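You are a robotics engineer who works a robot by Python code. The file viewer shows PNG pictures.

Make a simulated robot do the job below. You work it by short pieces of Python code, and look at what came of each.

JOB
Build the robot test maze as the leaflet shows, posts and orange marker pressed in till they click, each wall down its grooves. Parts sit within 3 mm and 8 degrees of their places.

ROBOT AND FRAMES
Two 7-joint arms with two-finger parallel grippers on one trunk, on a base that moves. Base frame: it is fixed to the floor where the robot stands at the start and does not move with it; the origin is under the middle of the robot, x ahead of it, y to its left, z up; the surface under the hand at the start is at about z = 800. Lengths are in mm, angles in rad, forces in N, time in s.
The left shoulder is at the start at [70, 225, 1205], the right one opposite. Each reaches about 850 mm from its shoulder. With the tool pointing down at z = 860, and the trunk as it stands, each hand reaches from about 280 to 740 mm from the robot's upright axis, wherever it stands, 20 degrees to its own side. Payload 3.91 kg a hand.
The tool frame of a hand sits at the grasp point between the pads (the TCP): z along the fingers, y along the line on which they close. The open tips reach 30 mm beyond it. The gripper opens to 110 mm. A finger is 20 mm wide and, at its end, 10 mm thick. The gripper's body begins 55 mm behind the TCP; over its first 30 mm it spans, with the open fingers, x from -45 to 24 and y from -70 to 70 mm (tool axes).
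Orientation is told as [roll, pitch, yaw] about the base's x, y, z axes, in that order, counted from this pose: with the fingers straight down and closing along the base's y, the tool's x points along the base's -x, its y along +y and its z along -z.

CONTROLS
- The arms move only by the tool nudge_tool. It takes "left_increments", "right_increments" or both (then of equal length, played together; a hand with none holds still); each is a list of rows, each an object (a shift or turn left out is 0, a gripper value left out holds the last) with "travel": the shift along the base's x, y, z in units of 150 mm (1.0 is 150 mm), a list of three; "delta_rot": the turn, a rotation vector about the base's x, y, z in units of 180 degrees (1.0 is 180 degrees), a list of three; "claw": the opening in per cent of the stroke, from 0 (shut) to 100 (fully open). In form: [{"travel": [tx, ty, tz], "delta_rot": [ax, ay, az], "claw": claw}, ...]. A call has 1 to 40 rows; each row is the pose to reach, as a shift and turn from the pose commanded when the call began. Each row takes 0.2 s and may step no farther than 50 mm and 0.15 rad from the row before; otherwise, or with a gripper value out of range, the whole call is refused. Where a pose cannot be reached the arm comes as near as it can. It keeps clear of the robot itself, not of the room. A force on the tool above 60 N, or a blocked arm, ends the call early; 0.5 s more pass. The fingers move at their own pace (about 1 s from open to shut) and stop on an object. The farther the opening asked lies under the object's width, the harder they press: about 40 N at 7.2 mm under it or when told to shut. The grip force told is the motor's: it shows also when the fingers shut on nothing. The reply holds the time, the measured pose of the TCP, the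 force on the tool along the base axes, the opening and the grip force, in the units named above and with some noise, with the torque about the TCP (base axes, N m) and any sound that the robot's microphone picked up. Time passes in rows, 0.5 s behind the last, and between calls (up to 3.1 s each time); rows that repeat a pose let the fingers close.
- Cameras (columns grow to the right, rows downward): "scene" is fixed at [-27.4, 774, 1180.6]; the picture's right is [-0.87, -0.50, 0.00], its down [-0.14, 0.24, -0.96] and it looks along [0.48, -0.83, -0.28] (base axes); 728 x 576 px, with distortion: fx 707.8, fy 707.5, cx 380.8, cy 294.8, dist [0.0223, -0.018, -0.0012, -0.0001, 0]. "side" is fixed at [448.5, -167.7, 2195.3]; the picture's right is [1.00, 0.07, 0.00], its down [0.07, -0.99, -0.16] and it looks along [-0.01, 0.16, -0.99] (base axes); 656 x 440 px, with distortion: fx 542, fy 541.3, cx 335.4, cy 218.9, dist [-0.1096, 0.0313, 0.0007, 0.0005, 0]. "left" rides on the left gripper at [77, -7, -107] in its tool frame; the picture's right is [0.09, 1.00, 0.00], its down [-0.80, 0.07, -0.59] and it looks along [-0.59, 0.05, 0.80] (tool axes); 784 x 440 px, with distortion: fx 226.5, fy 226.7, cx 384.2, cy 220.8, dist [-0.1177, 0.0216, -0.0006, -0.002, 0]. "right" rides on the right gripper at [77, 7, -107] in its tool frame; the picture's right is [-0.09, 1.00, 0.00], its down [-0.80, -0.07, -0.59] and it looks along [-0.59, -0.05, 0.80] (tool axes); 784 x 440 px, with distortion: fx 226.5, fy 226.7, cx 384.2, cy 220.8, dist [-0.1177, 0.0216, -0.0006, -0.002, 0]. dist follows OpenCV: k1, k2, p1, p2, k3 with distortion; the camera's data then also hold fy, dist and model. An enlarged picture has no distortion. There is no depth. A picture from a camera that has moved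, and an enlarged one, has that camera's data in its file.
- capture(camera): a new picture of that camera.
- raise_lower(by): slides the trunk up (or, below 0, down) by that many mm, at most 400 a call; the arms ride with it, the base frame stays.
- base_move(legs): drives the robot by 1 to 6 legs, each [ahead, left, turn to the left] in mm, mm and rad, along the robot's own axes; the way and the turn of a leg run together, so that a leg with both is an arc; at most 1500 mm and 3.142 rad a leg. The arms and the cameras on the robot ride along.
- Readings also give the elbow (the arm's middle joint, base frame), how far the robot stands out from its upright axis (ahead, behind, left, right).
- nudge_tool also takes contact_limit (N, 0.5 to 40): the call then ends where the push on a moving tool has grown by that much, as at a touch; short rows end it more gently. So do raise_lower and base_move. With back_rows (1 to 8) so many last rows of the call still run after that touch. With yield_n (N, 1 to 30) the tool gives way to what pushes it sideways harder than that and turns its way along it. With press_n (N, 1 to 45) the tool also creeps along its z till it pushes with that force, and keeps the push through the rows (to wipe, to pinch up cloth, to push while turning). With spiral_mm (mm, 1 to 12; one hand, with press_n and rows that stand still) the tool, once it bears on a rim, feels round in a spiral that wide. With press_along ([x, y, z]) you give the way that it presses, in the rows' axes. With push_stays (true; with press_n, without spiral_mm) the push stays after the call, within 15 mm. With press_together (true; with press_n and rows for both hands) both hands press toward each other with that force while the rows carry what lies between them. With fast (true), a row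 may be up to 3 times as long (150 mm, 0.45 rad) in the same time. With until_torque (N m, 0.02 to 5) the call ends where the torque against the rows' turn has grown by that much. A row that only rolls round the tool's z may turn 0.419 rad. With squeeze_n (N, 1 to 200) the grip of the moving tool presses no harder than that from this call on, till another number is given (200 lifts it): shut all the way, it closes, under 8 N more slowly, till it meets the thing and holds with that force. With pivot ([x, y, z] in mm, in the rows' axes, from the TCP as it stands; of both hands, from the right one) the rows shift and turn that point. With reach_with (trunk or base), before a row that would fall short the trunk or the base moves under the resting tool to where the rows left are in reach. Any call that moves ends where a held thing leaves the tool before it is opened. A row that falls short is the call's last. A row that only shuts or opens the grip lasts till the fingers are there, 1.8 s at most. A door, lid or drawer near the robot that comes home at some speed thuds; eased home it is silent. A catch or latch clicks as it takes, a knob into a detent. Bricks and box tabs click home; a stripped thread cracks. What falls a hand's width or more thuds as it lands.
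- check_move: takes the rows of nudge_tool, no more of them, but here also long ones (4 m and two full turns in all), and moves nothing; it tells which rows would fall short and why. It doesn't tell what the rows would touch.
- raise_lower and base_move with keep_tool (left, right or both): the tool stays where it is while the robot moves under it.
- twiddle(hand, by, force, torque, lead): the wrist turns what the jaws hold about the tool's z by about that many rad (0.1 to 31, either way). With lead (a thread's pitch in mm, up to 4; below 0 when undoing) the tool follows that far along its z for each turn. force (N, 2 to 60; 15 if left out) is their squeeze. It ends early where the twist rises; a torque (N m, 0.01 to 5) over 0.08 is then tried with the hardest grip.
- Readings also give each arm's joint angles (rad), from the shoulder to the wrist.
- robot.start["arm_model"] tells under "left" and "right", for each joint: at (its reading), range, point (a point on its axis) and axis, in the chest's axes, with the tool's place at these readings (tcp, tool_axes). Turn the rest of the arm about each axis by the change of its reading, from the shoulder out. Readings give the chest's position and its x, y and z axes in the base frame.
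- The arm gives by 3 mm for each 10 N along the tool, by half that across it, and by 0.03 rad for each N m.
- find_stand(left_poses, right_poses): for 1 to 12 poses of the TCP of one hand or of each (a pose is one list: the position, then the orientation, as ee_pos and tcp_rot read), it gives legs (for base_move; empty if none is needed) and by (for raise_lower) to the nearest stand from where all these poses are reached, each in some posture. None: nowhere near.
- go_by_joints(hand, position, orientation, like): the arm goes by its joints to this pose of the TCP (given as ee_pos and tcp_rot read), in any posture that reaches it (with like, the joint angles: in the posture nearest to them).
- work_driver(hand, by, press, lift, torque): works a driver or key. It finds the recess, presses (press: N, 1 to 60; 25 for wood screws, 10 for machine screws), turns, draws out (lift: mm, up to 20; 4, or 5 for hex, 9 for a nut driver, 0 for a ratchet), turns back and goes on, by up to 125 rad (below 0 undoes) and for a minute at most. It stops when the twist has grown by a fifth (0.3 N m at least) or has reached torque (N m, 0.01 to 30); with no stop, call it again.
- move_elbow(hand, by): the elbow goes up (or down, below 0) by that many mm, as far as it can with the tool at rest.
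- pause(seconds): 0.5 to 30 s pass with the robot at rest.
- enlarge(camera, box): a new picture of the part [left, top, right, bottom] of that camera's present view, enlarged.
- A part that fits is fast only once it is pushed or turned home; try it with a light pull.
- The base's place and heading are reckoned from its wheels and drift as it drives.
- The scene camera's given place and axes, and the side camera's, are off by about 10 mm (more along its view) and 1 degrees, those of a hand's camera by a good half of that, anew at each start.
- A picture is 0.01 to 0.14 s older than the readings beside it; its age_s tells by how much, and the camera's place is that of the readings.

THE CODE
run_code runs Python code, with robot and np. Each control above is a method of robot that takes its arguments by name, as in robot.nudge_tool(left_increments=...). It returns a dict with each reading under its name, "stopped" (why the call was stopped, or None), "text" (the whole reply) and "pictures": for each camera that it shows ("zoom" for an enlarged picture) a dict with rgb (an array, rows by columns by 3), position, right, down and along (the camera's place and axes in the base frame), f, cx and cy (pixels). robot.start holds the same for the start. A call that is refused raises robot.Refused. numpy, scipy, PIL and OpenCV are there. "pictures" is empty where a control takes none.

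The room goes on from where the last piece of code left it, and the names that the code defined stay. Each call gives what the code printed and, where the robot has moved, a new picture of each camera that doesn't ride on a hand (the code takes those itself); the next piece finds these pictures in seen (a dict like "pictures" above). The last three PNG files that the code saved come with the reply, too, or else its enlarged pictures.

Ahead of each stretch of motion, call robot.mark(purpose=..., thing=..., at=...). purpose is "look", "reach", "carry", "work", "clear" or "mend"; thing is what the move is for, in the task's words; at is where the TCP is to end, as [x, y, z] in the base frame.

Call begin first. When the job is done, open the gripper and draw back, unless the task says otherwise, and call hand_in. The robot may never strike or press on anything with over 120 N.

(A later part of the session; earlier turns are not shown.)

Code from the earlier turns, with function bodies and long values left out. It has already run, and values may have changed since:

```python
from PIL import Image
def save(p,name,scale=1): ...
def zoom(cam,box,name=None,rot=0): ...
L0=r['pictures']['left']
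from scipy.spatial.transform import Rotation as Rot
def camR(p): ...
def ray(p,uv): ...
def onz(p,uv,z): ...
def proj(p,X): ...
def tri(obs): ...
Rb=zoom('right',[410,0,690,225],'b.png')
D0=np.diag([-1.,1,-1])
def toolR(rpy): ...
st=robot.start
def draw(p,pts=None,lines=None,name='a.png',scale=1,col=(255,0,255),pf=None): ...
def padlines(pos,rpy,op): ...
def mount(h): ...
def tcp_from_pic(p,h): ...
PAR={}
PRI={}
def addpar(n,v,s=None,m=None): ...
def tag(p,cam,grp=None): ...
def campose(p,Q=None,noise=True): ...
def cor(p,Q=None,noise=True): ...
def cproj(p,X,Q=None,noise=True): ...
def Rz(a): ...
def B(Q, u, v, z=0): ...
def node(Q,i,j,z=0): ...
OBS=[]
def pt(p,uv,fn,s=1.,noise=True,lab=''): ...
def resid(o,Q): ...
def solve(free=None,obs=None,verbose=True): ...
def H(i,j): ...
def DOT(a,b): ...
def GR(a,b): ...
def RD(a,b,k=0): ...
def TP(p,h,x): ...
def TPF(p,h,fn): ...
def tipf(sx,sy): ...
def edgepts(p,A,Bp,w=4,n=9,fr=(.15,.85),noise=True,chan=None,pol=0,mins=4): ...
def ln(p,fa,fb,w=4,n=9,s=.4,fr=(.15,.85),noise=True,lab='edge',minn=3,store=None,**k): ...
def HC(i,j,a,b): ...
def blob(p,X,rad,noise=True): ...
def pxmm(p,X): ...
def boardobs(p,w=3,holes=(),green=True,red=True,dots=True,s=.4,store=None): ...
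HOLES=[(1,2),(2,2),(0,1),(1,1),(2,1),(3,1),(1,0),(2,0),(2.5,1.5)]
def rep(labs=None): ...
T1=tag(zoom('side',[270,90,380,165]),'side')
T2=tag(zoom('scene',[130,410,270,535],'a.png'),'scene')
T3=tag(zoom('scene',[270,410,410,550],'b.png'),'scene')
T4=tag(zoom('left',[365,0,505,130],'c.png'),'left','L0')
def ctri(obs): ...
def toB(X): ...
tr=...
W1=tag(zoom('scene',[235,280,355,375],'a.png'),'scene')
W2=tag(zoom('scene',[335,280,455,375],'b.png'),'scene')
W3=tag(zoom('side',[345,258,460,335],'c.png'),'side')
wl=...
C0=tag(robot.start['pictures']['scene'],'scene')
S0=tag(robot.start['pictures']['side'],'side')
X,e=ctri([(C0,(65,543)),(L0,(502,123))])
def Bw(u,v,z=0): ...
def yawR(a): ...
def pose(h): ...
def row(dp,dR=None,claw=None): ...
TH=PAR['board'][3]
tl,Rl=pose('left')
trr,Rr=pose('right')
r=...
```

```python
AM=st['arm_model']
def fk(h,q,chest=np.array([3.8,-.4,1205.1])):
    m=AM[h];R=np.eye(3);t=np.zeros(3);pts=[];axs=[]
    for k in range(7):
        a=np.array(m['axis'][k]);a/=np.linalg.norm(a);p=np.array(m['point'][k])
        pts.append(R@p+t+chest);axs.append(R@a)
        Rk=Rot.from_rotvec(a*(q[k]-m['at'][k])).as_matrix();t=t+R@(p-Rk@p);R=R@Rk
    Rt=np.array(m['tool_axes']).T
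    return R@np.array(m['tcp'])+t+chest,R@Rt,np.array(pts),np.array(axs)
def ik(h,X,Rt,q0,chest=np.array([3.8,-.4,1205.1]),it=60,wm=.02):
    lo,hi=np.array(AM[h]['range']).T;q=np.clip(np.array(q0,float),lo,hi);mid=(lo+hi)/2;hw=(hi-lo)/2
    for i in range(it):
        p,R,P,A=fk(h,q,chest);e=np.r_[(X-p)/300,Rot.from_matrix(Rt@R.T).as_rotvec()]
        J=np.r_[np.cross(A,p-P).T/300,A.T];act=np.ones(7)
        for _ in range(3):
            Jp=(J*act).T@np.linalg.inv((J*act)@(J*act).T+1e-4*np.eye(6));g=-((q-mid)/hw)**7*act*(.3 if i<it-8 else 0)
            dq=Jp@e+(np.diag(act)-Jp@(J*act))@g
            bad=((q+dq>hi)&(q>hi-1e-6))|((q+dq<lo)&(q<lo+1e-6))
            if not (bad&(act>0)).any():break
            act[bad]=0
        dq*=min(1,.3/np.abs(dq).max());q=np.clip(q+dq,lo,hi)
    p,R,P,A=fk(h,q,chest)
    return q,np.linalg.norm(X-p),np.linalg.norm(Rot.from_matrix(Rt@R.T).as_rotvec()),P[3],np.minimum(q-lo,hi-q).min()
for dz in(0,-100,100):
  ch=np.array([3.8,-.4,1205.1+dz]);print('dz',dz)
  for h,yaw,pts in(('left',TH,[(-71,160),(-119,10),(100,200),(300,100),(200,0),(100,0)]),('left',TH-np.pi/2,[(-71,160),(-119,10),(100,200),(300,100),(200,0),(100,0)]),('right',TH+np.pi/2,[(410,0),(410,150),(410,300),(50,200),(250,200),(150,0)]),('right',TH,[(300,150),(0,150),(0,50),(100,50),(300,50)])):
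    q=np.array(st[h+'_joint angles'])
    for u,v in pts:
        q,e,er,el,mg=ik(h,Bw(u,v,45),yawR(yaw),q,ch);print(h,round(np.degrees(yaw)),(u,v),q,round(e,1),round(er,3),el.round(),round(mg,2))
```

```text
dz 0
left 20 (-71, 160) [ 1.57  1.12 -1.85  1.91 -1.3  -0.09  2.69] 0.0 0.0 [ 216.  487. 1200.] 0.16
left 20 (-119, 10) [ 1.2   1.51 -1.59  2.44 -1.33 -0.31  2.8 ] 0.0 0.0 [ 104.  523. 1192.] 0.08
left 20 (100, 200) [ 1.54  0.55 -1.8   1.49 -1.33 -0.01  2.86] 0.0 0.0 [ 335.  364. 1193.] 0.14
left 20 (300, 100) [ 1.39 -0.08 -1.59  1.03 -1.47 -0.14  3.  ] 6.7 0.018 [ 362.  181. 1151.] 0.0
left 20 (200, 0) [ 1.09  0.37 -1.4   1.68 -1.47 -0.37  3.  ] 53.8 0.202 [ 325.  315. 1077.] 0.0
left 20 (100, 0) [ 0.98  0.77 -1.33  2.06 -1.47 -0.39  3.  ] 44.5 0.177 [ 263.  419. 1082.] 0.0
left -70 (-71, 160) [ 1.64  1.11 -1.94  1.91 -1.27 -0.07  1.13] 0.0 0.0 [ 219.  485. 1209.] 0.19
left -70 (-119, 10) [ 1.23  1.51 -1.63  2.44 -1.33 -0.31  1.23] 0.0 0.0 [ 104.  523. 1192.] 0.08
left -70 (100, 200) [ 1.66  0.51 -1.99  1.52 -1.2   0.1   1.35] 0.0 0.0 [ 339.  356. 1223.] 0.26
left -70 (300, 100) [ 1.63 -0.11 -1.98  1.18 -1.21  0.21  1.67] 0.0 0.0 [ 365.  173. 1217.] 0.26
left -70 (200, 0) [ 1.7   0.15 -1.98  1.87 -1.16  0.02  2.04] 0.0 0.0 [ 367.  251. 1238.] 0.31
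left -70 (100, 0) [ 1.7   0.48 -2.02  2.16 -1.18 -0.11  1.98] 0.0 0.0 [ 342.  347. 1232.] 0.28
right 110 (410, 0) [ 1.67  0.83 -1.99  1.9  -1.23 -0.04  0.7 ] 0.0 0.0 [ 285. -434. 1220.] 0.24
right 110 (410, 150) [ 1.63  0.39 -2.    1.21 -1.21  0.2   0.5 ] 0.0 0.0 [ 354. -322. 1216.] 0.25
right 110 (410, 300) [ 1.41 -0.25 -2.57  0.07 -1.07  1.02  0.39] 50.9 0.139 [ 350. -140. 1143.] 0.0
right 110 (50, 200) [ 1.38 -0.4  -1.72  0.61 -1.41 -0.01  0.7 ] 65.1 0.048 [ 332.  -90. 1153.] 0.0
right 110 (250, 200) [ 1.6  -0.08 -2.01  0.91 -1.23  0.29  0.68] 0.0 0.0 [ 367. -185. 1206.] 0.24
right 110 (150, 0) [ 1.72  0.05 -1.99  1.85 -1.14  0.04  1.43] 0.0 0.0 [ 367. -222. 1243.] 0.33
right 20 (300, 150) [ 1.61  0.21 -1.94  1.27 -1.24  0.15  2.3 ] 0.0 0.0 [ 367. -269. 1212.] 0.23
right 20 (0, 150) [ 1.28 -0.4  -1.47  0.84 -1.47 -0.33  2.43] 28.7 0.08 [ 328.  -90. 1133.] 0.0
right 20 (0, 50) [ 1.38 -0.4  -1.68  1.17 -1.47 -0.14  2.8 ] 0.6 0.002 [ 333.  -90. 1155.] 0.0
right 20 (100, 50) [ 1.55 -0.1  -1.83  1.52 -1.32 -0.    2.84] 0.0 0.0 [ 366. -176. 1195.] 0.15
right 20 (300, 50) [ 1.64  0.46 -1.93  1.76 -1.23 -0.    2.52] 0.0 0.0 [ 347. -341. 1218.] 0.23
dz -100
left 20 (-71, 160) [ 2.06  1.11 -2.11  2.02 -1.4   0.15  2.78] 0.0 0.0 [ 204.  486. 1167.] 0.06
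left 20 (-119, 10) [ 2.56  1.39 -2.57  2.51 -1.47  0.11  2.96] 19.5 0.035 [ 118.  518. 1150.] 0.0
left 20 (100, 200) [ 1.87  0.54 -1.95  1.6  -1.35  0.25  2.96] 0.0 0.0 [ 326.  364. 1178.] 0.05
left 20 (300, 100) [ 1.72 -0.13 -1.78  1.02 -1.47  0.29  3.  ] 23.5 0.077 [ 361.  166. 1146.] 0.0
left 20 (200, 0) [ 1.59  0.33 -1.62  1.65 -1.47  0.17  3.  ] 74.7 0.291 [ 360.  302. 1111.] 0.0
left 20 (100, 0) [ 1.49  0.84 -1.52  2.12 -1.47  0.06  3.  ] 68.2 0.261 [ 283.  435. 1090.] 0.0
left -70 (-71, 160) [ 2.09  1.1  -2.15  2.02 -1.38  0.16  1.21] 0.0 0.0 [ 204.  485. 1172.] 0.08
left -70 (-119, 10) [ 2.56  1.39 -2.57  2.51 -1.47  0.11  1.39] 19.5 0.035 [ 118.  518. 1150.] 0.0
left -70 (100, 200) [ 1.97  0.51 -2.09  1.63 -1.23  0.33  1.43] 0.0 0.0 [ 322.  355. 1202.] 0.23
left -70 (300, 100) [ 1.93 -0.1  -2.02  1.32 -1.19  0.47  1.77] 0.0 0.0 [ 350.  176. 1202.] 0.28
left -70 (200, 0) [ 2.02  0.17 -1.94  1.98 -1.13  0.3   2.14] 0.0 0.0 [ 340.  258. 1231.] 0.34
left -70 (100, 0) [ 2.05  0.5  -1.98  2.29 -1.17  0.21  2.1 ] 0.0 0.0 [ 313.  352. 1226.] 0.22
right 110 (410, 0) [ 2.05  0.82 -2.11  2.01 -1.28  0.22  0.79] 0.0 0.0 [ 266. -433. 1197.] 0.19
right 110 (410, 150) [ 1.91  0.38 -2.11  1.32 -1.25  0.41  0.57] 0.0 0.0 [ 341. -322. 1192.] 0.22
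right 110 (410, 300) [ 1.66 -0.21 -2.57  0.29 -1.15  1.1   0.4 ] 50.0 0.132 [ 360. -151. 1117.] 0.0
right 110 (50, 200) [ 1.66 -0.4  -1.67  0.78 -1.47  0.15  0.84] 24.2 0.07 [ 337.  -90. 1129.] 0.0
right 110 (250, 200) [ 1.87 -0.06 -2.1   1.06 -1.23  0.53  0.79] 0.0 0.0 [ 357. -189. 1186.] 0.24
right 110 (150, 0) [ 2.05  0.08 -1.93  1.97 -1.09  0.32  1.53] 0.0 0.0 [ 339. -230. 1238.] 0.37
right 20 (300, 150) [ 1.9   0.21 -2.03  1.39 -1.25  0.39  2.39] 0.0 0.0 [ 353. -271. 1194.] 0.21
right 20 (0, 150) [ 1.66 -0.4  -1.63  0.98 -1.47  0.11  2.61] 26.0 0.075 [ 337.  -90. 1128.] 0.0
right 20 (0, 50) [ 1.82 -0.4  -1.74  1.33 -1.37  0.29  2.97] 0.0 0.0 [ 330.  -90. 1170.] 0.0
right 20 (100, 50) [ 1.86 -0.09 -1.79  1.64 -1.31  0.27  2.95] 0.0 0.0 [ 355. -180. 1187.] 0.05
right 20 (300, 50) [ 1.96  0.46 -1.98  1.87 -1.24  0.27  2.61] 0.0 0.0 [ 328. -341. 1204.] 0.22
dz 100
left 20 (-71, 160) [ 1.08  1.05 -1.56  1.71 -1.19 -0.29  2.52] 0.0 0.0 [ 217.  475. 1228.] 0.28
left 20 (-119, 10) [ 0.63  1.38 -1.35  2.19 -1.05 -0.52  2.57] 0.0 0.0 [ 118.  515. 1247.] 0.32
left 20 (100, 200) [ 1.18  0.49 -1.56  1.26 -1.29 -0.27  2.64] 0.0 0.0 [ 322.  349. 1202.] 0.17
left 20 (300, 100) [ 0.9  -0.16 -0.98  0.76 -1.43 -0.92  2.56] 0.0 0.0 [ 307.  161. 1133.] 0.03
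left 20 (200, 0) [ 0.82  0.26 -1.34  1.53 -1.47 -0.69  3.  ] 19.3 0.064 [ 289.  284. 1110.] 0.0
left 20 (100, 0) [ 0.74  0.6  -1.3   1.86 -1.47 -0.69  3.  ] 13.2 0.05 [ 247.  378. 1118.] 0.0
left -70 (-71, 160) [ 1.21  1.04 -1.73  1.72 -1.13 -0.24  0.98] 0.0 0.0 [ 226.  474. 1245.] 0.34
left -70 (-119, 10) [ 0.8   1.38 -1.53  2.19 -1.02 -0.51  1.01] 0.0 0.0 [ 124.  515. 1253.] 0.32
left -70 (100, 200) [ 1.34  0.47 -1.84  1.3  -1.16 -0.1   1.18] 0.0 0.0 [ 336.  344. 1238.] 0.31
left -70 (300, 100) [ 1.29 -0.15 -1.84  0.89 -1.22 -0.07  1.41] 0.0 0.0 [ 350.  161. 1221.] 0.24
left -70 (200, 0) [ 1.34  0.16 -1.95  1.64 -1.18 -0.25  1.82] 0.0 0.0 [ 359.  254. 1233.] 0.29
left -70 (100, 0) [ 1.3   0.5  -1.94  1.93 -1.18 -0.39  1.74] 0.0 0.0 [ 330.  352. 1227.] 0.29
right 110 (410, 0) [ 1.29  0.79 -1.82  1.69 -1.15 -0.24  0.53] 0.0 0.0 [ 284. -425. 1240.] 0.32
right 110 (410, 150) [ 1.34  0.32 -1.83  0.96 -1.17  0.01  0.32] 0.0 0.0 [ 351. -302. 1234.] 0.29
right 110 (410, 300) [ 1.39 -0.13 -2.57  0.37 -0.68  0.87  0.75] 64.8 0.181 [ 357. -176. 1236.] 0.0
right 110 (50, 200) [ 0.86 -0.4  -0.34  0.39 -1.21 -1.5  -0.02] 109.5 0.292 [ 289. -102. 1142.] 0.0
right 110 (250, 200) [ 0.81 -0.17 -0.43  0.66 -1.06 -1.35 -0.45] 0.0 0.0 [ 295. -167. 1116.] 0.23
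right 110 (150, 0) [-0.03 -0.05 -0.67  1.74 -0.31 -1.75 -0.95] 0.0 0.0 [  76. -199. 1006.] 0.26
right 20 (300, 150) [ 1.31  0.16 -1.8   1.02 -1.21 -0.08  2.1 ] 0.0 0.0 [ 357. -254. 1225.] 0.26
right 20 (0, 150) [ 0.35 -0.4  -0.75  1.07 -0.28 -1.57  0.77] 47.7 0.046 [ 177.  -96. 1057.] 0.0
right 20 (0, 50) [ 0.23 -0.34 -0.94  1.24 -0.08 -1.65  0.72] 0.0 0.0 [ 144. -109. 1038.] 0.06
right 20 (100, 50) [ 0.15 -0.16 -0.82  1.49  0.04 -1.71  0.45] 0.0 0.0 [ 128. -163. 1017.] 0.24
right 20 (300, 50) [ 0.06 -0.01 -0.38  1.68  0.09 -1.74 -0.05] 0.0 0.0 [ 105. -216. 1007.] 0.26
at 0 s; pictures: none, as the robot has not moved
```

```python
def test(h,yaw,pts,hd,pos=(0,0),dz=0,z=45,q=None):
    ch=np.array([3.8,-.4,1205.1+dz]);q=np.array(st[h+'_joint angles']) if q is None else q
    for u,v in pts:
        X=Rz(-hd)@(Bw(u,v,z)-[pos[0],pos[1],0])
        q,e,er,el,mg=ik(h,X,yawR(yaw-hd),q,ch);print(h,round(np.degrees(yaw)),(u,v),X.round(),q,round(e,1),round(er,3),el.round(),round(mg,2))
    return q
for hd in(TH,TH+.1):
  for z in(45,115):
    print('heading',hd,z)
    test('right',TH+np.pi/2,[(410,0),(410,150),(410,300),(50,200),(250,200),(150,0)],hd,z=z)
    test('right',TH,[(300,150),(0,150),(0,50),(100,50),(300,50)],hd,z=z)
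test('left',TH-np.pi/2,[(-71,160),(-119,10),(100,200),(300,100),(200,0),(100,0)],0,z=115)
```

```text
heading 0.346486168158573 45
right 110 (410, 0) [ 334. -342.  859.] [ 1.43  1.45 -1.74  2.16 -1.32 -0.18  0.68] 0.0 0.0 [ 123. -521. 1195.] 0.14
right 110 (410, 150) [ 484. -342.  859.] [ 1.64  1.01 -1.94  1.6  -1.26  0.03  0.58] 0.0 0.0 [ 244. -470. 1211.] 0.21
right 110 (410, 300) [ 634. -342.  859.] [ 1.54  0.41 -2.03  0.58 -1.27  0.38  0.23] 0.0 0.0 [ 351. -329. 1188.] 0.19
right 110 (50, 200) [534.  18. 859.] [ 1.62 -0.02 -2.    1.09 -1.21  0.25  1.15] 0.0 0.0 [ 369. -200. 1215.] 0.26
right 110 (250, 200) [ 534. -182.  859.] [ 1.65  0.54 -1.99  1.43 -1.21  0.12  0.9 ] 0.0 0.0 [ 335. -365. 1220.] 0.26
right 110 (150, 0) [334. -82. 859.] [ 1.7   0.47 -2.02  2.13 -1.17 -0.1   1.62] 0.0 0.0 [ 344. -344. 1235.] 0.29
right 20 (300, 150) [ 484. -232.  859.] [ 1.62  0.79 -1.92  1.67 -1.26  0.01  2.44] 0.0 0.0 [ 293. -426. 1211.] 0.21
right 20 (0, 150) [484.  68. 859.] [ 1.51 -0.07 -1.79  1.15 -1.35  0.04  2.8 ] 0.0 0.0 [ 366. -185. 1185.] 0.12
right 20 (0, 50) [384.  68. 859.] [ 1.37  0.04 -1.64  1.5  -1.47 -0.17  3.  ] 10.0 0.036 [ 364. -218. 1146.] 0.0
right 20 (100, 50) [384. -32. 859.] [ 1.39  0.37 -1.65  1.81 -1.47 -0.19  3.  ] 3.0 0.012 [ 351. -316. 1152.] 0.0
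right 20 (300, 50) [ 384. -232.  859.] [ 1.61  1.   -1.92  2.07 -1.28 -0.13  2.62] 0.0 0.0 [ 247. -468. 1206.] 0.18
heading 0.346486168158573 115
right 110 (410, 0) [ 334. -342.  929.] [ 2.22  1.46 -2.31  2.25 -1.47 -0.    0.76] 0.0 0.0 [ 114. -522. 1223.] 0.0
right 110 (410, 150) [ 484. -342.  929.] [ 1.92  1.01 -2.09  1.67 -1.33  0.16  0.63] 0.0 0.0 [ 235. -471. 1256.] 0.13
right 110 (410, 300) [ 634. -342.  929.] [ 1.72  0.45 -2.15  0.72 -1.33  0.47  0.29] 0.0 0.0 [ 345. -341. 1238.] 0.14
right 110 (50, 200) [534.  18. 929.] [ 1.83 -0.02 -2.05  1.2  -1.2   0.41  1.23] 0.0 0.0 [ 361. -203. 1273.] 0.26
right 110 (250, 200) [ 534. -182.  929.] [ 1.87  0.54 -2.07  1.52 -1.24  0.27  0.96] 0.0 0.0 [ 326. -365. 1275.] 0.23
right 110 (150, 0) [334. -82. 929.] [ 1.96  0.48 -2.01  2.23 -1.16  0.12  1.71] 0.0 0.0 [ 327. -347. 1302.] 0.28
right 20 (300, 150) [ 484. -232.  929.] [ 1.88  0.79 -2.03  1.76 -1.3   0.17  2.51] 0.0 0.0 [ 285. -426. 1265.] 0.17
right 20 (0, 150) [484.  68. 929.] [ 1.72 -0.06 -1.84  1.25 -1.35  0.24  2.89] 0.0 0.0 [ 365. -188. 1247.] 0.11
right 20 (0, 50) [384.  68. 929.] [ 1.59  0.04 -1.66  1.54 -1.47  0.07  3.  ] 21.9 0.083 [ 370. -218. 1212.] 0.0
right 20 (100, 50) [384. -32. 929.] [ 1.6   0.4  -1.66  1.87 -1.47  0.03  3.  ] 14.2 0.056 [ 354. -323. 1213.] 0.0
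right 20 (300, 50) [ 384. -232.  929.] [ 1.93  1.   -2.04  2.16 -1.33  0.07  2.7 ] 0.0 0.0 [ 238. -469. 1260.] 0.14
heading 0.446486168158573 45
right 110 (410, 0) [ 298. -373.  859.] [ 1.16  1.63 -1.5   2.22 -1.28 -0.18  0.66] 0.0 0.0 [  71. -526. 1206.] 0.18
right 110 (410, 150) [ 447. -388.  859.] [ 1.61  1.2  -1.89  1.68 -1.29 -0.02  0.58] 0.0 0.0 [ 196. -498. 1204.] 0.18
right 110 (410, 300) [ 596. -403.  859.] [ 1.57  0.66 -1.98  0.82 -1.26  0.28  0.3 ] 0.0 0.0 [ 318. -395. 1198.] 0.2
right 110 (50, 200) [533. -35. 859.] [ 1.64  0.14 -2.    1.25 -1.2   0.2   1.23] 0.0 0.0 [ 368. -250. 1220.] 0.27
right 110 (250, 200) [ 513. -234.  859.] [ 1.66  0.72 -1.98  1.54 -1.22  0.08  0.93] 0.0 0.0 [ 307. -409. 1219.] 0.24
right 110 (150, 0) [ 324. -115.  859.] [ 1.69  0.6  -2.03  2.21 -1.2  -0.14  1.66] 0.0 0.0 [ 326. -380. 1228.] 0.27
right 20 (300, 150) [ 458. -279.  859.] [ 1.61  0.97 -1.91  1.76 -1.27 -0.03  2.46] 0.0 0.0 [ 255. -461. 1208.] 0.19
right 20 (0, 150) [488.  20. 859.] [ 1.52  0.09 -1.78  1.29 -1.35  0.01  2.88] 0.0 0.0 [ 369. -232. 1186.] 0.12
right 20 (0, 50) [389.  30. 859.] [ 1.34  0.19 -1.6   1.58 -1.47 -0.19  3.  ] 18.4 0.068 [ 360. -261. 1137.] 0.0
right 20 (100, 50) [379. -70. 859.] [ 1.34  0.52 -1.61  1.89 -1.47 -0.22  3.  ] 9.3 0.037 [ 332. -358. 1145.] 0.0
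right 20 (300, 50) [ 359. -269.  859.] [ 1.57  1.18 -1.89  2.14 -1.31 -0.17  2.62] 0.0 0.0 [ 202. -495. 1200.] 0.16
heading 0.446486168158573 115
right 110 (410, 0) [ 298. -373.  929.] [ 2.43  1.52 -2.57  2.24 -1.47 -0.05  0.8 ] 31.3 0.024 [  98. -525. 1214.] 0.0
right 110 (410, 150) [ 447. -388.  929.] [ 1.94  1.21 -2.08  1.75 -1.39  0.1   0.62] 0.0 0.0 [ 188. -500. 1242.] 0.07
right 110 (410, 300) [ 596. -403.  929.] [ 1.77  0.68 -2.12  0.92 -1.33  0.38  0.34] 0.0 0.0 [ 311. -400. 1245.] 0.14
right 110 (50, 200) [533. -35. 929.] [ 1.84  0.15 -2.05  1.34 -1.2   0.36  1.3 ] 0.0 0.0 [ 360. -252. 1279.] 0.27
right 110 (250, 200) [ 513. -234.  929.] [ 1.89  0.72 -2.08  1.63 -1.26  0.22  0.98] 0.0 0.0 [ 298. -409. 1271.] 0.2
right 110 (150, 0) [ 324. -115.  929.] [ 1.96  0.61 -2.02  2.32 -1.2   0.09  1.75] 0.0 0.0 [ 310. -382. 1295.] 0.2
right 20 (300, 150) [ 458. -279.  929.] [ 1.9   0.96 -2.05  1.85 -1.33  0.13  2.52] 0.0 0.0 [ 247. -462. 1258.] 0.14
right 20 (0, 150) [488.  20. 929.] [ 1.73  0.1  -1.84  1.39 -1.35  0.2   2.96] 0.0 0.0 [ 367. -235. 1248.] 0.04
right 20 (0, 50) [389.  30. 929.] [ 1.57  0.19 -1.65  1.62 -1.47  0.06  3.  ] 30.7 0.118 [ 368. -262. 1205.] 0.0
right 20 (100, 50) [379. -70. 929.] [ 1.58  0.56 -1.65  1.95 -1.47  0.02  3.  ] 21.2 0.083 [ 335. -367. 1207.] 0.0
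right 20 (300, 50) [ 359. -269.  929.] [ 1.95  1.18 -2.06  2.24 -1.38  0.03  2.7 ] 0.0 0.0 [ 194. -496. 1246.] 0.08
left -70 (-71, 160) [417. 299. 929.] [ 1.96  1.12 -2.09  2.   -1.35  0.09  1.19] 0.0 0.0 [ 209.  486. 1253.] 0.11
left -70 (-119, 10) [260. 293. 929.] [ 2.46  1.49 -2.57  2.51 -1.47 -0.03  1.33] 10.0 0.019 [ 104.  523. 1222.] 0.0
left -70 (100, 200) [513. 151. 929.] [ 1.88  0.51 -2.06  1.61 -1.23  0.26  1.42] 0.0 0.0 [ 329.  357. 1279.] 0.24
left -70 (300, 100) [487. -71. 929.] [ 1.84 -0.1  -2.01  1.29 -1.19  0.39  1.75] 0.0 0.0 [ 357.  176. 1278.] 0.27
left -70 (200, 0) [359. -10. 929.] [ 1.93  0.16 -1.96  1.96 -1.14  0.21  2.12] 0.0 0.0 [ 351.  255. 1305.] 0.33
left -70 (100, 0) [325.  84. 929.] [ 1.95  0.49 -2.    2.27 -1.17  0.11  2.07] 0.0 0.0 [ 325.  349. 1301.] 0.25
at 0 s; pictures: none, as the robot has not moved
```

```python
def blend(W,r):
    W=[np.array(w,float) for w in W];rs=np.broadcast_to(r,(max(len(W)-2,0),));out=[W[0]]
    for k in range(1,len(W)-1):
        a,b,c=W[k-1],W[k],W[k+1];la,lc=np.linalg.norm(a-b),np.linalg.norm(c-b)
        ra=rs[k-1] if np.ndim(rs[k-1])==0 else rs[k-1][0]
        p0=b+(a-b)/la*min(ra,la*(1 if k==1 else .5));p1=b+(c-b)/lc*min(ra,lc*(1 if k==len(W)-2 else .5))
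        for t in np.linspace(0,1,25): out.append((1-t)**2*p0+2*t*(1-t)*b+t*t*p1)
    out.append(W[-1]);out=np.array(out);s=np.r_[0,np.cumsum(np.linalg.norm(np.diff(out,axis=0),axis=1))]
    k=np.r_[True,np.diff(s)>1e-6];out,s=out[k],s[k];S=np.linspace(0,s[-1],400)
    return np.stack([np.interp(S,s,out[:,i]) for i in range(3)],1),S
def smooth(x): x=np.clip(x,0,1);return x*x*(3-2*x)
def plan(W,R0,R1,r=40,vmax=210,acc=330,rot=(0,1),claw=None,slow0=None,slow1=None,wmax=.66):
    # W waypoints; rot = part of the way (0..1) over which the hand turns; claw=(from,to,s0,s1); slow=(length,speed)
    P,S=blend(W,r);L=S[-1];rv=Rot.from_matrix(R1@R0.T).as_rotvec()
    def ease(x):
        x=np.clip(x,0,1);a=.2;k=1/(1-a)
        return np.where(x<a,k*x*x/(2*a),np.where(x>1-a,1-k*(1-x)**2/(2*a),k*(x-a/2)))
    fr=ease((S/L-rot[0])/(rot[1]-rot[0]));ds=S[1]
    T=np.gradient(P,ds,axis=0);kap=np.linalg.norm(np.gradient(T,ds,axis=0),axis=1)
    v=np.minimum(vmax,np.sqrt(acc*1.5/np.maximum(kap,1e-6)));v=np.minimum(v,wmax/np.maximum(np.gradient(fr,ds)*np.linalg.norm(rv),1e-9))
    if slow0: v[S<slow0[0]]=np.minimum(v[S<slow0[0]],slow0[1])
    if slow1: v[S>L-slow1[0]]=np.minimum(v[S>L-slow1[0]],slow1[1])
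    v[0]=v[-1]=0
    for i in range(1,len(v)): v[i]=min(v[i],np.sqrt(v[i-1]**2+2*acc*ds))
    for i in range(len(v)-2,-1,-1): v[i]=min(v[i],np.sqrt(v[i+1]**2+2*acc*ds))
    t=np.r_[0,np.cumsum(2*ds/(v[1:]+v[:-1]))];n=max(1,int(np.ceil(t[-1]/.2)));out=[]
    for tk in np.linspace(0,t[-1],n+1)[1:]:
        s=np.interp(tk,t,S);X=np.array([np.interp(s,S,P[:,i]) for i in range(3)]);f=np.interp(s,S,fr)
        c=None if claw is None else claw[0]+(claw[1]-claw[0])*float(np.clip((s/L-claw[2])/(claw[3]-claw[2]),0,1))
        out.append((X,Rot.from_rotvec(rv*f).as_matrix()@R0,c))
    return out
def torows(path,t0,R0): return [row(X-t0,R@R0.T,c) for X,R,c in path]
YP=TH-np.pi/2;RP=yawR(YP)
TRAY={'A%d'%k:(-71,10+50*k) for k in range(4)};TRAY.update({'B%d'%k:(-119,10+50*k) for k in range(4)});TRAY['M']=(-71,210)
SEQ=[('A3',(200,200)),('B3',(100,200)),('A2',(300,100)),('B2',(200,100)),('A1',(100,100)),('B1',(0,100)),('A0',(200,0)),('B0',(100,0)),('M',(250,150))]
for part in(SEQ[:4],SEQ[4:]):
    pts=[]
    for k,d in part: pts+=[Bw(*TRAY[k],105),Bw(*TRAY[k],42),Bw(*TRAY[k],115),Bw(*d,115),Bw(*d,42),Bw(*d,95)]
    try:
        r=robot.check_move(left_increments=[row(x-tl,RP@Rl.T) for x in pts]);print(r['text'])
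    except robot.Refused as e: print(e)
```

```text
every row is in reach
left hand would fall short: row 13, 15, 19, 21, 22 (row 13: joint 4, 5 at its end (1 is at the shoulder); short by 9.0 mm and 0.0 rad; another posture of the arm reaches the last pose; with reach_with the robot looks for a place from which the rows are in reach)
at 0 s; pictures: scene, side
```

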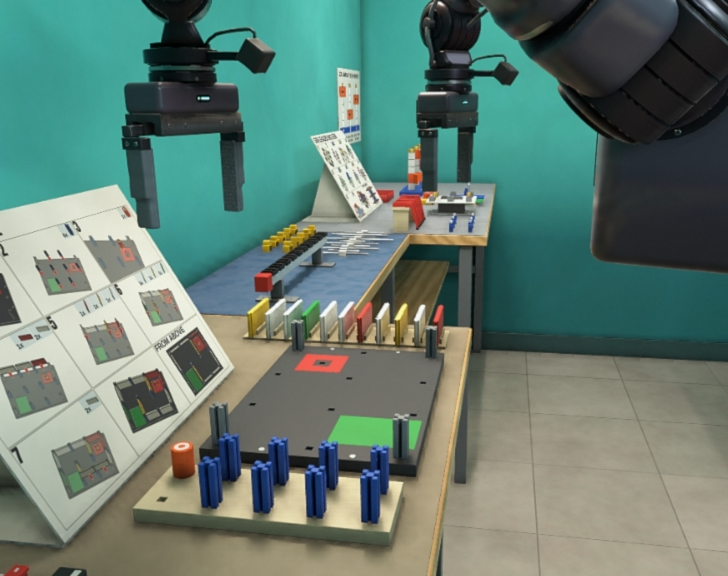

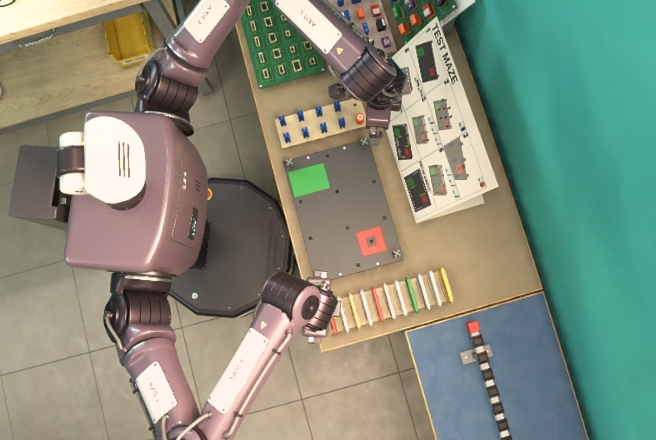

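```python
import itertools,time
def marg(h,lst,hd,pos,dz,q):
    ch=np.array([3.8,-.4,1205.1+dz]);w=9;wk=None
    for (u,v,z,yaw) in lst:
        X=Rz(-hd)@(Bw(u,v,z)-[pos[0],pos[1],0]);q0=np.array(q);q0[6]+= (yaw-hd-q[7])*(1 if h=='left' else -1) if False else 0
        q1=np.array(q[:7]);q1[6]=np.clip(q[6]+(yaw-hd-q[7])*(1 if h=='left' else -1),-2.9,2.9)
        q1,e,er,el,mg=ik(h,X,yawR(yaw-hd),q1,ch,it=25);mg=min(mg,q1[3]-.45)-e/50-er*5
        if mg<w:w=mg;wk=(u,v,z)
    return round(w,2),wk
qL=[1.66,0.51,-1.99,1.52,-1.2,0.1,1.35,YP];qR=[1.65,0.54,-1.99,1.43,-1.21,0.12,0.9,np.pi/2]
LL=[(-71,10,115,YP),(-119,10,115,YP),(300,100,42,YP),(250,150,38,YP),(200,200,42,YP)]
RL=[(410,0,110,TH+np.pi/2),(410,300,38,TH+np.pi/2),(50,200,48,TH+np.pi/2),(0,150,48,TH+np.pi),(0,50,115,TH+np.pi)]
t0=time.time()
for hd in(0,.17,TH):
  for u0 in(68,110,150):
    for dz in(0,50):
        pos=Bw(u0,-333.7)[:2];print(round(hd,2),u0,dz,marg('left',LL,hd,pos,dz,qL),marg('right',RL,hd,pos,dz,qR))
print(time.time()-t0)
```

```text
0 68 0 (np.float64(-0.29), (-119, 10, 115)) (np.float64(-2.75), (50, 200, 48))
0 68 50 (np.float64(0.04), (-119, 10, 115)) (np.float64(-4.61), (50, 200, 48))
0 110 0 (np.float64(-0.29), (-71, 10, 115)) (np.float64(-3.42), (50, 200, 48))
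0 110 50 (np.float64(0.04), (-71, 10, 115)) (np.float64(-2.55), (0, 150, 48))
0 150 0 (np.float64(-0.82), (-71, 10, 115)) (np.float64(-4.23), (50, 200, 48))
0 150 50 (np.float64(0.04), (-71, 10, 115)) (np.float64(-3.31), (0, 150, 48))
0.17 68 0 (np.float64(0.02), (300, 100, 42)) (np.float64(-0.53), (410, 300, 38))
0.17 68 50 (np.float64(-0.0), (300, 100, 42)) (np.float64(-0.7), (410, 300, 38))
0.17 110 0 (np.float64(-0.0), (-119, 10, 115)) (np.float64(-1.89), (50, 200, 48))
0.17 110 50 (np.float64(0.1), (-119, 10, 115)) (np.float64(-3.74), (50, 200, 48))
0.17 150 0 (np.float64(-0.25), (-119, 10, 115)) (np.float64(-2.33), (50, 200, 48))
0.17 150 50 (np.float64(0.09), (-119, 10, 115)) (np.float64(-2.56), (50, 200, 48))
0.35 68 0 (np.float64(-2.22), (200, 200, 42)) (np.float64(-0.0), (410, 0, 110))
0.35 68 50 (np.float64(-2.8), (200, 200, 42)) (np.float64(-0.07), (410, 300, 38))
0.35 110 0 (np.float64(-0.26), (300, 100, 42)) (np.float64(0.02), (410, 0, 110))
0.35 110 50 (np.float64(-0.97), (300, 100, 42)) (np.float64(0.03), (410, 300, 38))
0.35 150 0 (np.float64(0.07), (-119, 10, 115)) (np.float64(-0.0), (0, 150, 48))
0.35 150 50 (np.float64(0.06), (300, 100, 42)) (np.float64(-0.11), (0, 150, 48))
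6.116798162460327
at 0 s; pictures: none, as the robot has not moved
```

```python
LOG=[]
def rpy(R): return Rot.from_matrix(R@D0).as_euler('xyz')
def show(r,h):
    t,R=pose(h);e=Rot.from_matrix(R@yawR(TH).T).as_rotvec()
    print('t',r.get('time_s'),'stop:',r['stopped'],'| B cam',toB(t),'B read',toB(r[h+'_ee_pos']),'rpy',np.round(rpy(R),4).tolist(),'F',r[h+'_wrist_force'],'T',r[h+'_wrist_torque'],'open',r[h+'_opening'],'grip',r[h+'_gripper_force'],'q',np.round(r[h+'_joint angles'],2).tolist(),'chest',r['chest position'])
    known=('time_s','left_','right_','trunk travel','robot x','stands out','chest ')
    for l in r['text'].split('\n'):
        if not l.startswith(known): print('   >',l)
    LOG.append((h,r.get('time_s'),t,R,np.array(r[h+'_ee_pos']),np.array(r[h+'_tcp_rot'])))
    return t,R
tgt=Bw(*TRAY['A3'],96)
robot.mark(purpose='reach',thing='blue post',at=[float(x) for x in Bw(*TRAY['A3'],42)])
r=robot.raise_lower(by=50,keep_tool='left');tl,Rl=show(r,'left')
path=plan([tl,tgt+[0,0,45],tgt],Rl,RP,r=45,rot=(0,.9),claw=(110,34,0,.8))
rows=torows(path,tl,Rl);print(len(rows))
print(robot.check_move(left_increments=rows)['text'])
```

```text
t 1.5 stop: None | B cam [ 10.25 214.79 274.21] B read [ 11.55 215.37 274.58] rpy [-0.0004, 0.0008, -0.0005] F [-0.3, -0.5, -0.6] T [-0.03, -0.02, -0.04] open 110.1 grip 0.0 q [2.24, 0.73, -2.17, 1.74, -1.37, 0.45, 2.48] chest [5.4, 0.2, 1252.6]
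13
every row is in reach
at 2 s; pictures: scene, side
```

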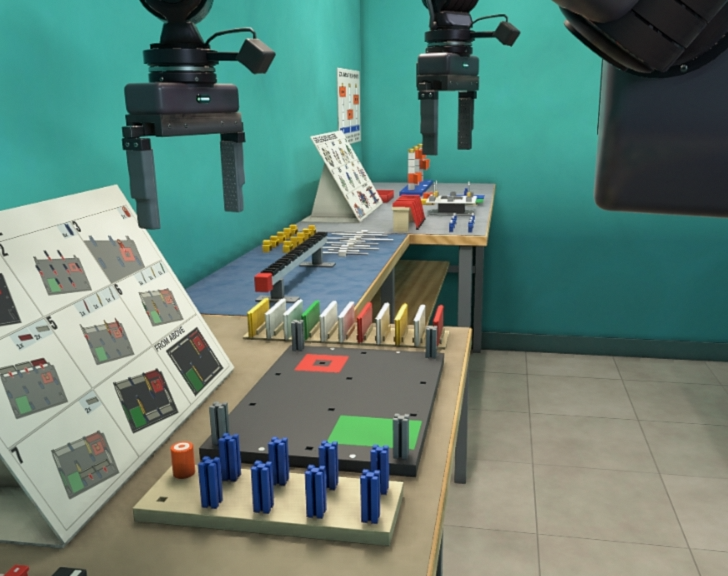

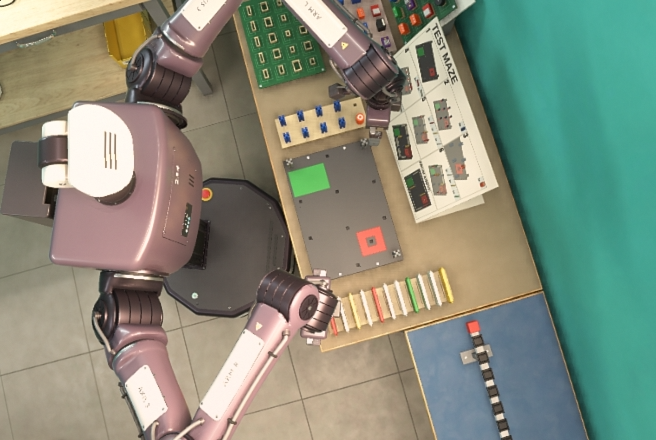

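```python
r=robot.nudge_tool(left_increments=rows);CMD={'left':(path[-1][0],path[-1][1])}
tl,Rl=show(r,'left');print(toB(tgt),rpy(RP))
p=tag(robot.capture(camera='left')['pictures']['left'],'left','L1');L1=p
def postlines(u,v,z0=0,h=44,w=7.5):
    c=[(-w,-w),(-w,w),(w,w),(w,-w),(-w,-w)]
    return [[Bw(u+a,v+b,z0+h) for a,b in c],[Bw(u+a,v+b,z0) for a,b in c]]
def holelines(u,v,w=4): return [[Bw(u+a,v+b,0) for a,b in [(-w,-w),(-w,w),(w,w),(w,-w),(-w,-w)]]]
ls=sum([postlines(*TRAY[k]) for k in TRAY if k!='M'],[])+sum([holelines(i*100,j*100) for i,j in HOLES],[])
draw(p,lines=ls,name='a.png',scale=1.5,pf=cproj)
```

```text
t 5.1 stop: None | B cam [-70.23 159.54  96.65] B read [-68.13 157.81  97.88] rpy [-0.0045, -0.0, -1.217] F [0.4, -0.7, 0.4] T [-0.02, 0.01, -0.03] open 34.1 grip 0.0 q [1.87, 1.07, -2.22, 1.96, -1.16, -0.0, 1.2] chest [4.0, 1.6, 1255.4]
   > left joints allow a turn about the tool's z of: [4.189, -1.745]
[-71. 160.  96.] [ 0.    0.   -1.22]
at 5 s; pictures: scene, side, a.png
```

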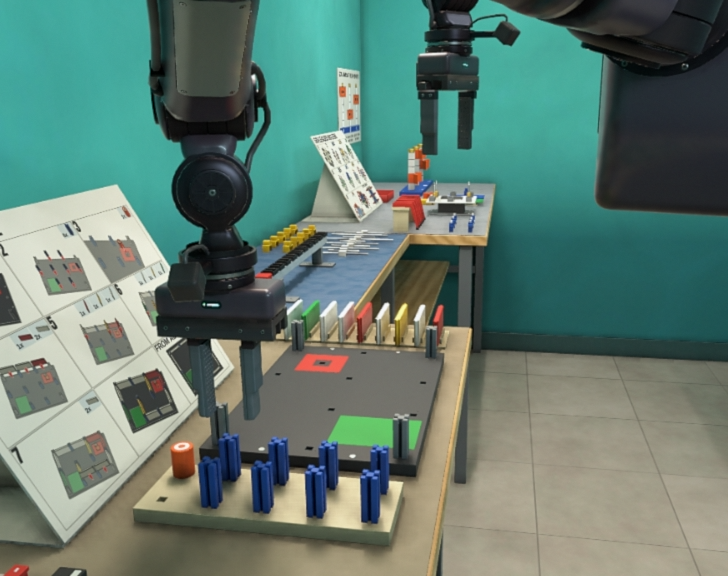

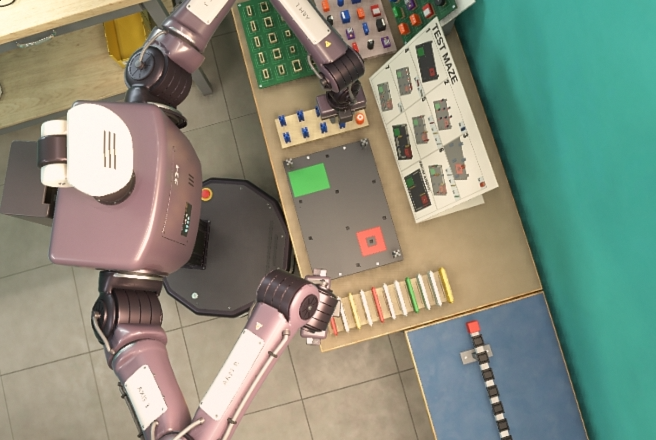

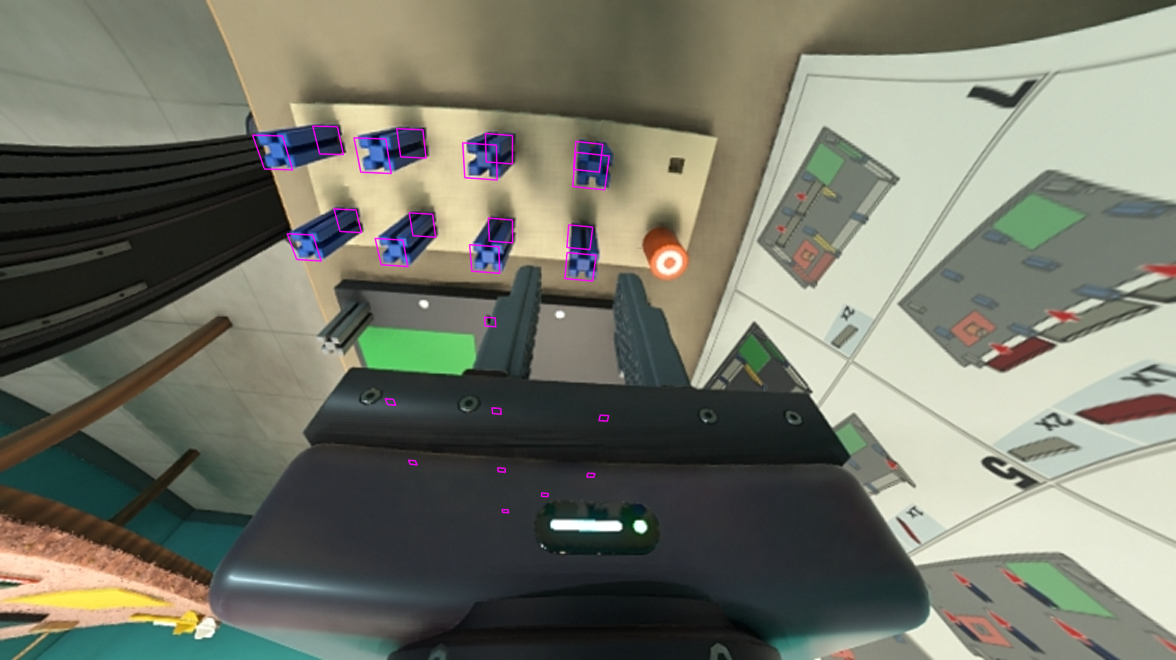

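```python
print(r['text'])
Z1=tag(zoom('left',[290,80,480,190]),'left','L1');Z2=tag(zoom('left',[160,60,350,190]),'left','L1');Z3=tag(zoom('left',[205,165,455,260]),'left','L1')
draw(Z1,lines=ls,name='a.png',scale=1.5,pf=cproj);save(Z2,'b.png',1.5);save(Z3,'c.png',1.5)
```

```text
time_s: 5.1
left_ee_pos: [416.0, 295.3, 911.5]
left_tcp_rot: [-0.005, -0.002, -1.219]
left_wrist_force: [0.4, -0.7, 0.4]
left_wrist_torque: [-0.02, 0.01, -0.03]
left_opening: 34.1
left_gripper_force: 0.0
left_joint angles: [1.874, 1.066, -2.218, 1.96, -1.164, -0.005, 1.199]
left_elbow: [225.4, 478.6, 1290.3]
right_ee_pos: [403.9, -179.3, 1131.1]
right_tcp_rot: [-0.002, 0.003, 0.001]
right_wrist_force: [0.7, 0.2, 1.8]
right_wrist_torque: [0.01, 0.02, 0.03]
right_opening: 110.0
right_gripper_force: 0.0
right_joint angles: [2.323, 0.785, -1.96, 2.091, -1.464, 0.527, 2.801]
right_elbow: [239.6, -425.1, 1404.2]
left joints allow a turn about the tool's z of: [4.189, -1.745]
trunk travel left (down, up): [-750.0, 190.0]
robot x, y, heading: [1.4, -0.5, -0.001]
stands out: [478.0, 265.0, 559.0, 497.0]
chest position: [4.0, 1.6, 1255.4]
chest axes: [[1.0, 0.0, -0.0037], [0.0, 1.0, -0.0005], [0.0037, 0.0005, 1.0]]
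3.69 times; it has an f, cx and cy of its own (443, 784, 3)
2.83 times; it has an f, cx and cy of its own (443, 784, 3)
2.95 times; it has an f, cx and cy of its own (443, 784, 3)
at 5 s; pictures: a.png, b.png, c.png
```

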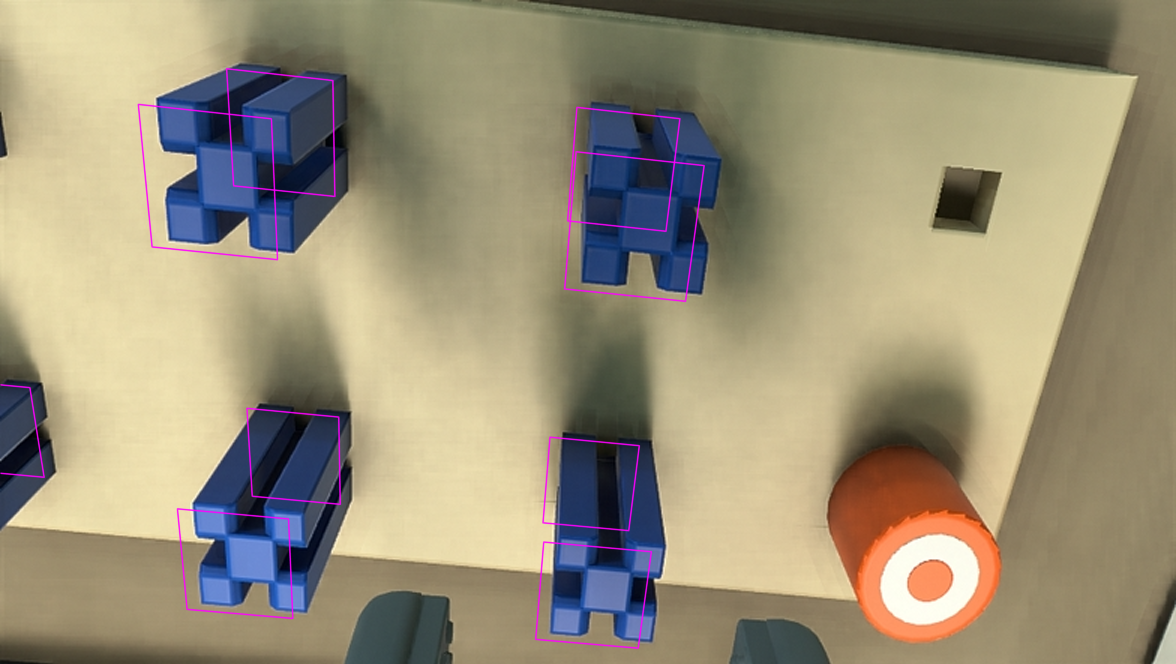

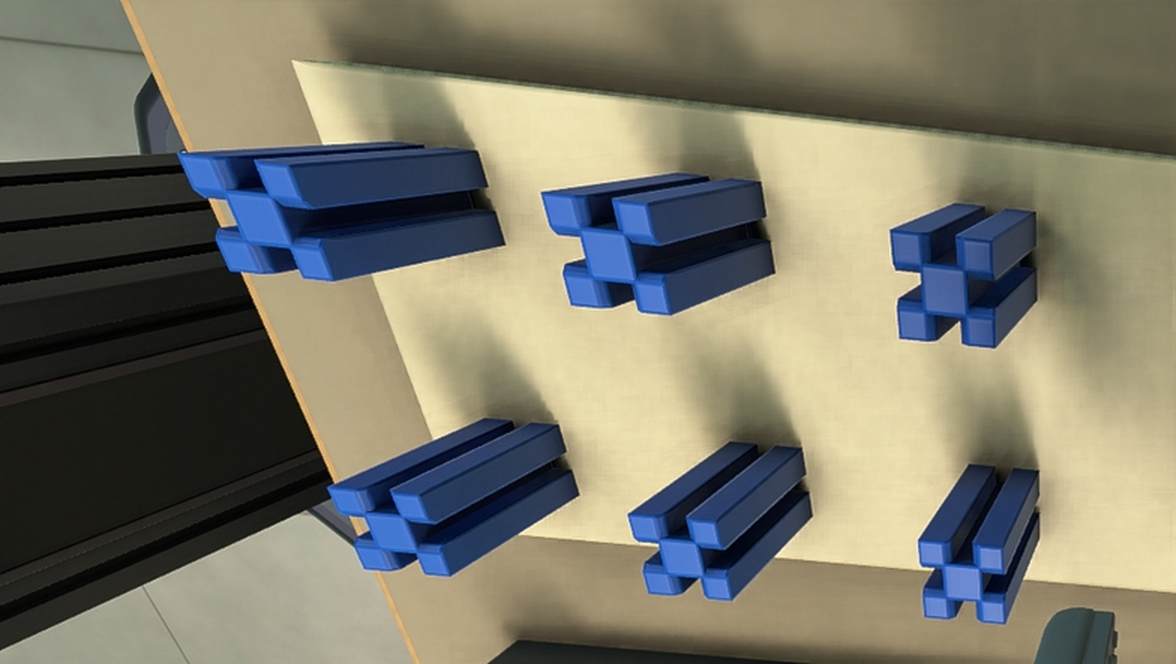

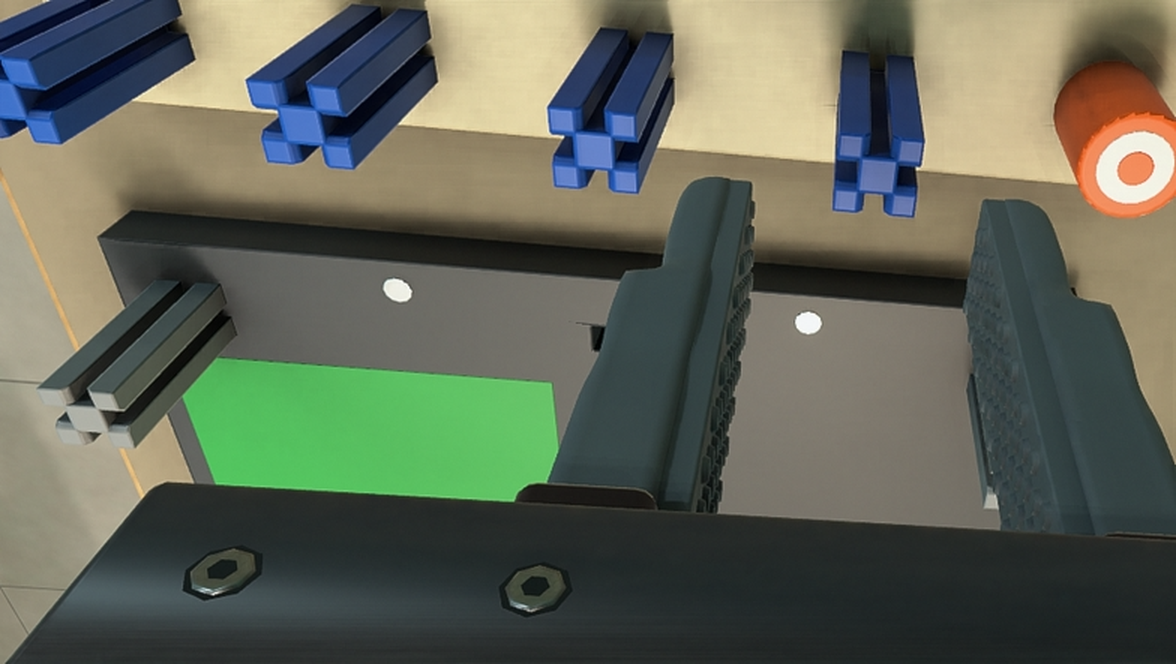

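```python
SL1=tag(zoom('left',[225,235,345,300]),'left','L1');SL2=tag(zoom('left',[445,245,565,310]),'left','L1')
SR1=tag(zoom('right',[210,250,330,315]),'right','R1');SR2=tag(zoom('right',[445,240,565,305]),'right','R1')
def stack(ps,name,scale=1,ncol=2):
    ims=[p['rgb'] if isinstance(p,dict) else p for p in ps];rows=[np.hstack(ims[i:i+ncol]) for i in range(0,len(ims),ncol)]
    im=Image.fromarray(np.vstack(rows));im=im.resize((int(im.width*scale),int(im.height*scale)),Image.LANCZOS);im.save(name)
stack([SL1,SL2,SR1,SR2],'a.png')
TL1=tag(zoom('left',[325,165,445,230]),'left','L1');save(TL1,'b.png',1.5)
SC1=tag(zoom('scene',[150,290,300,430]),'scene');save(SC1,'c.png',1.5)
```

```text
5.96 times; it has an f, cx and cy of its own (443, 784, 3)
5.62 times; it has an f, cx and cy of its own (443, 784, 3)
5.78 times; it has an f, cx and cy of its own (443, 784, 3)
5.63 times; it has an f, cx and cy of its own (443, 784, 3)
6.43 times; it has an f, cx and cy of its own (443, 784, 3)
4.10 times; it has an f, cx and cy of its own (575, 728, 3)
at 5 s; pictures: a.png, b.png, c.png
```

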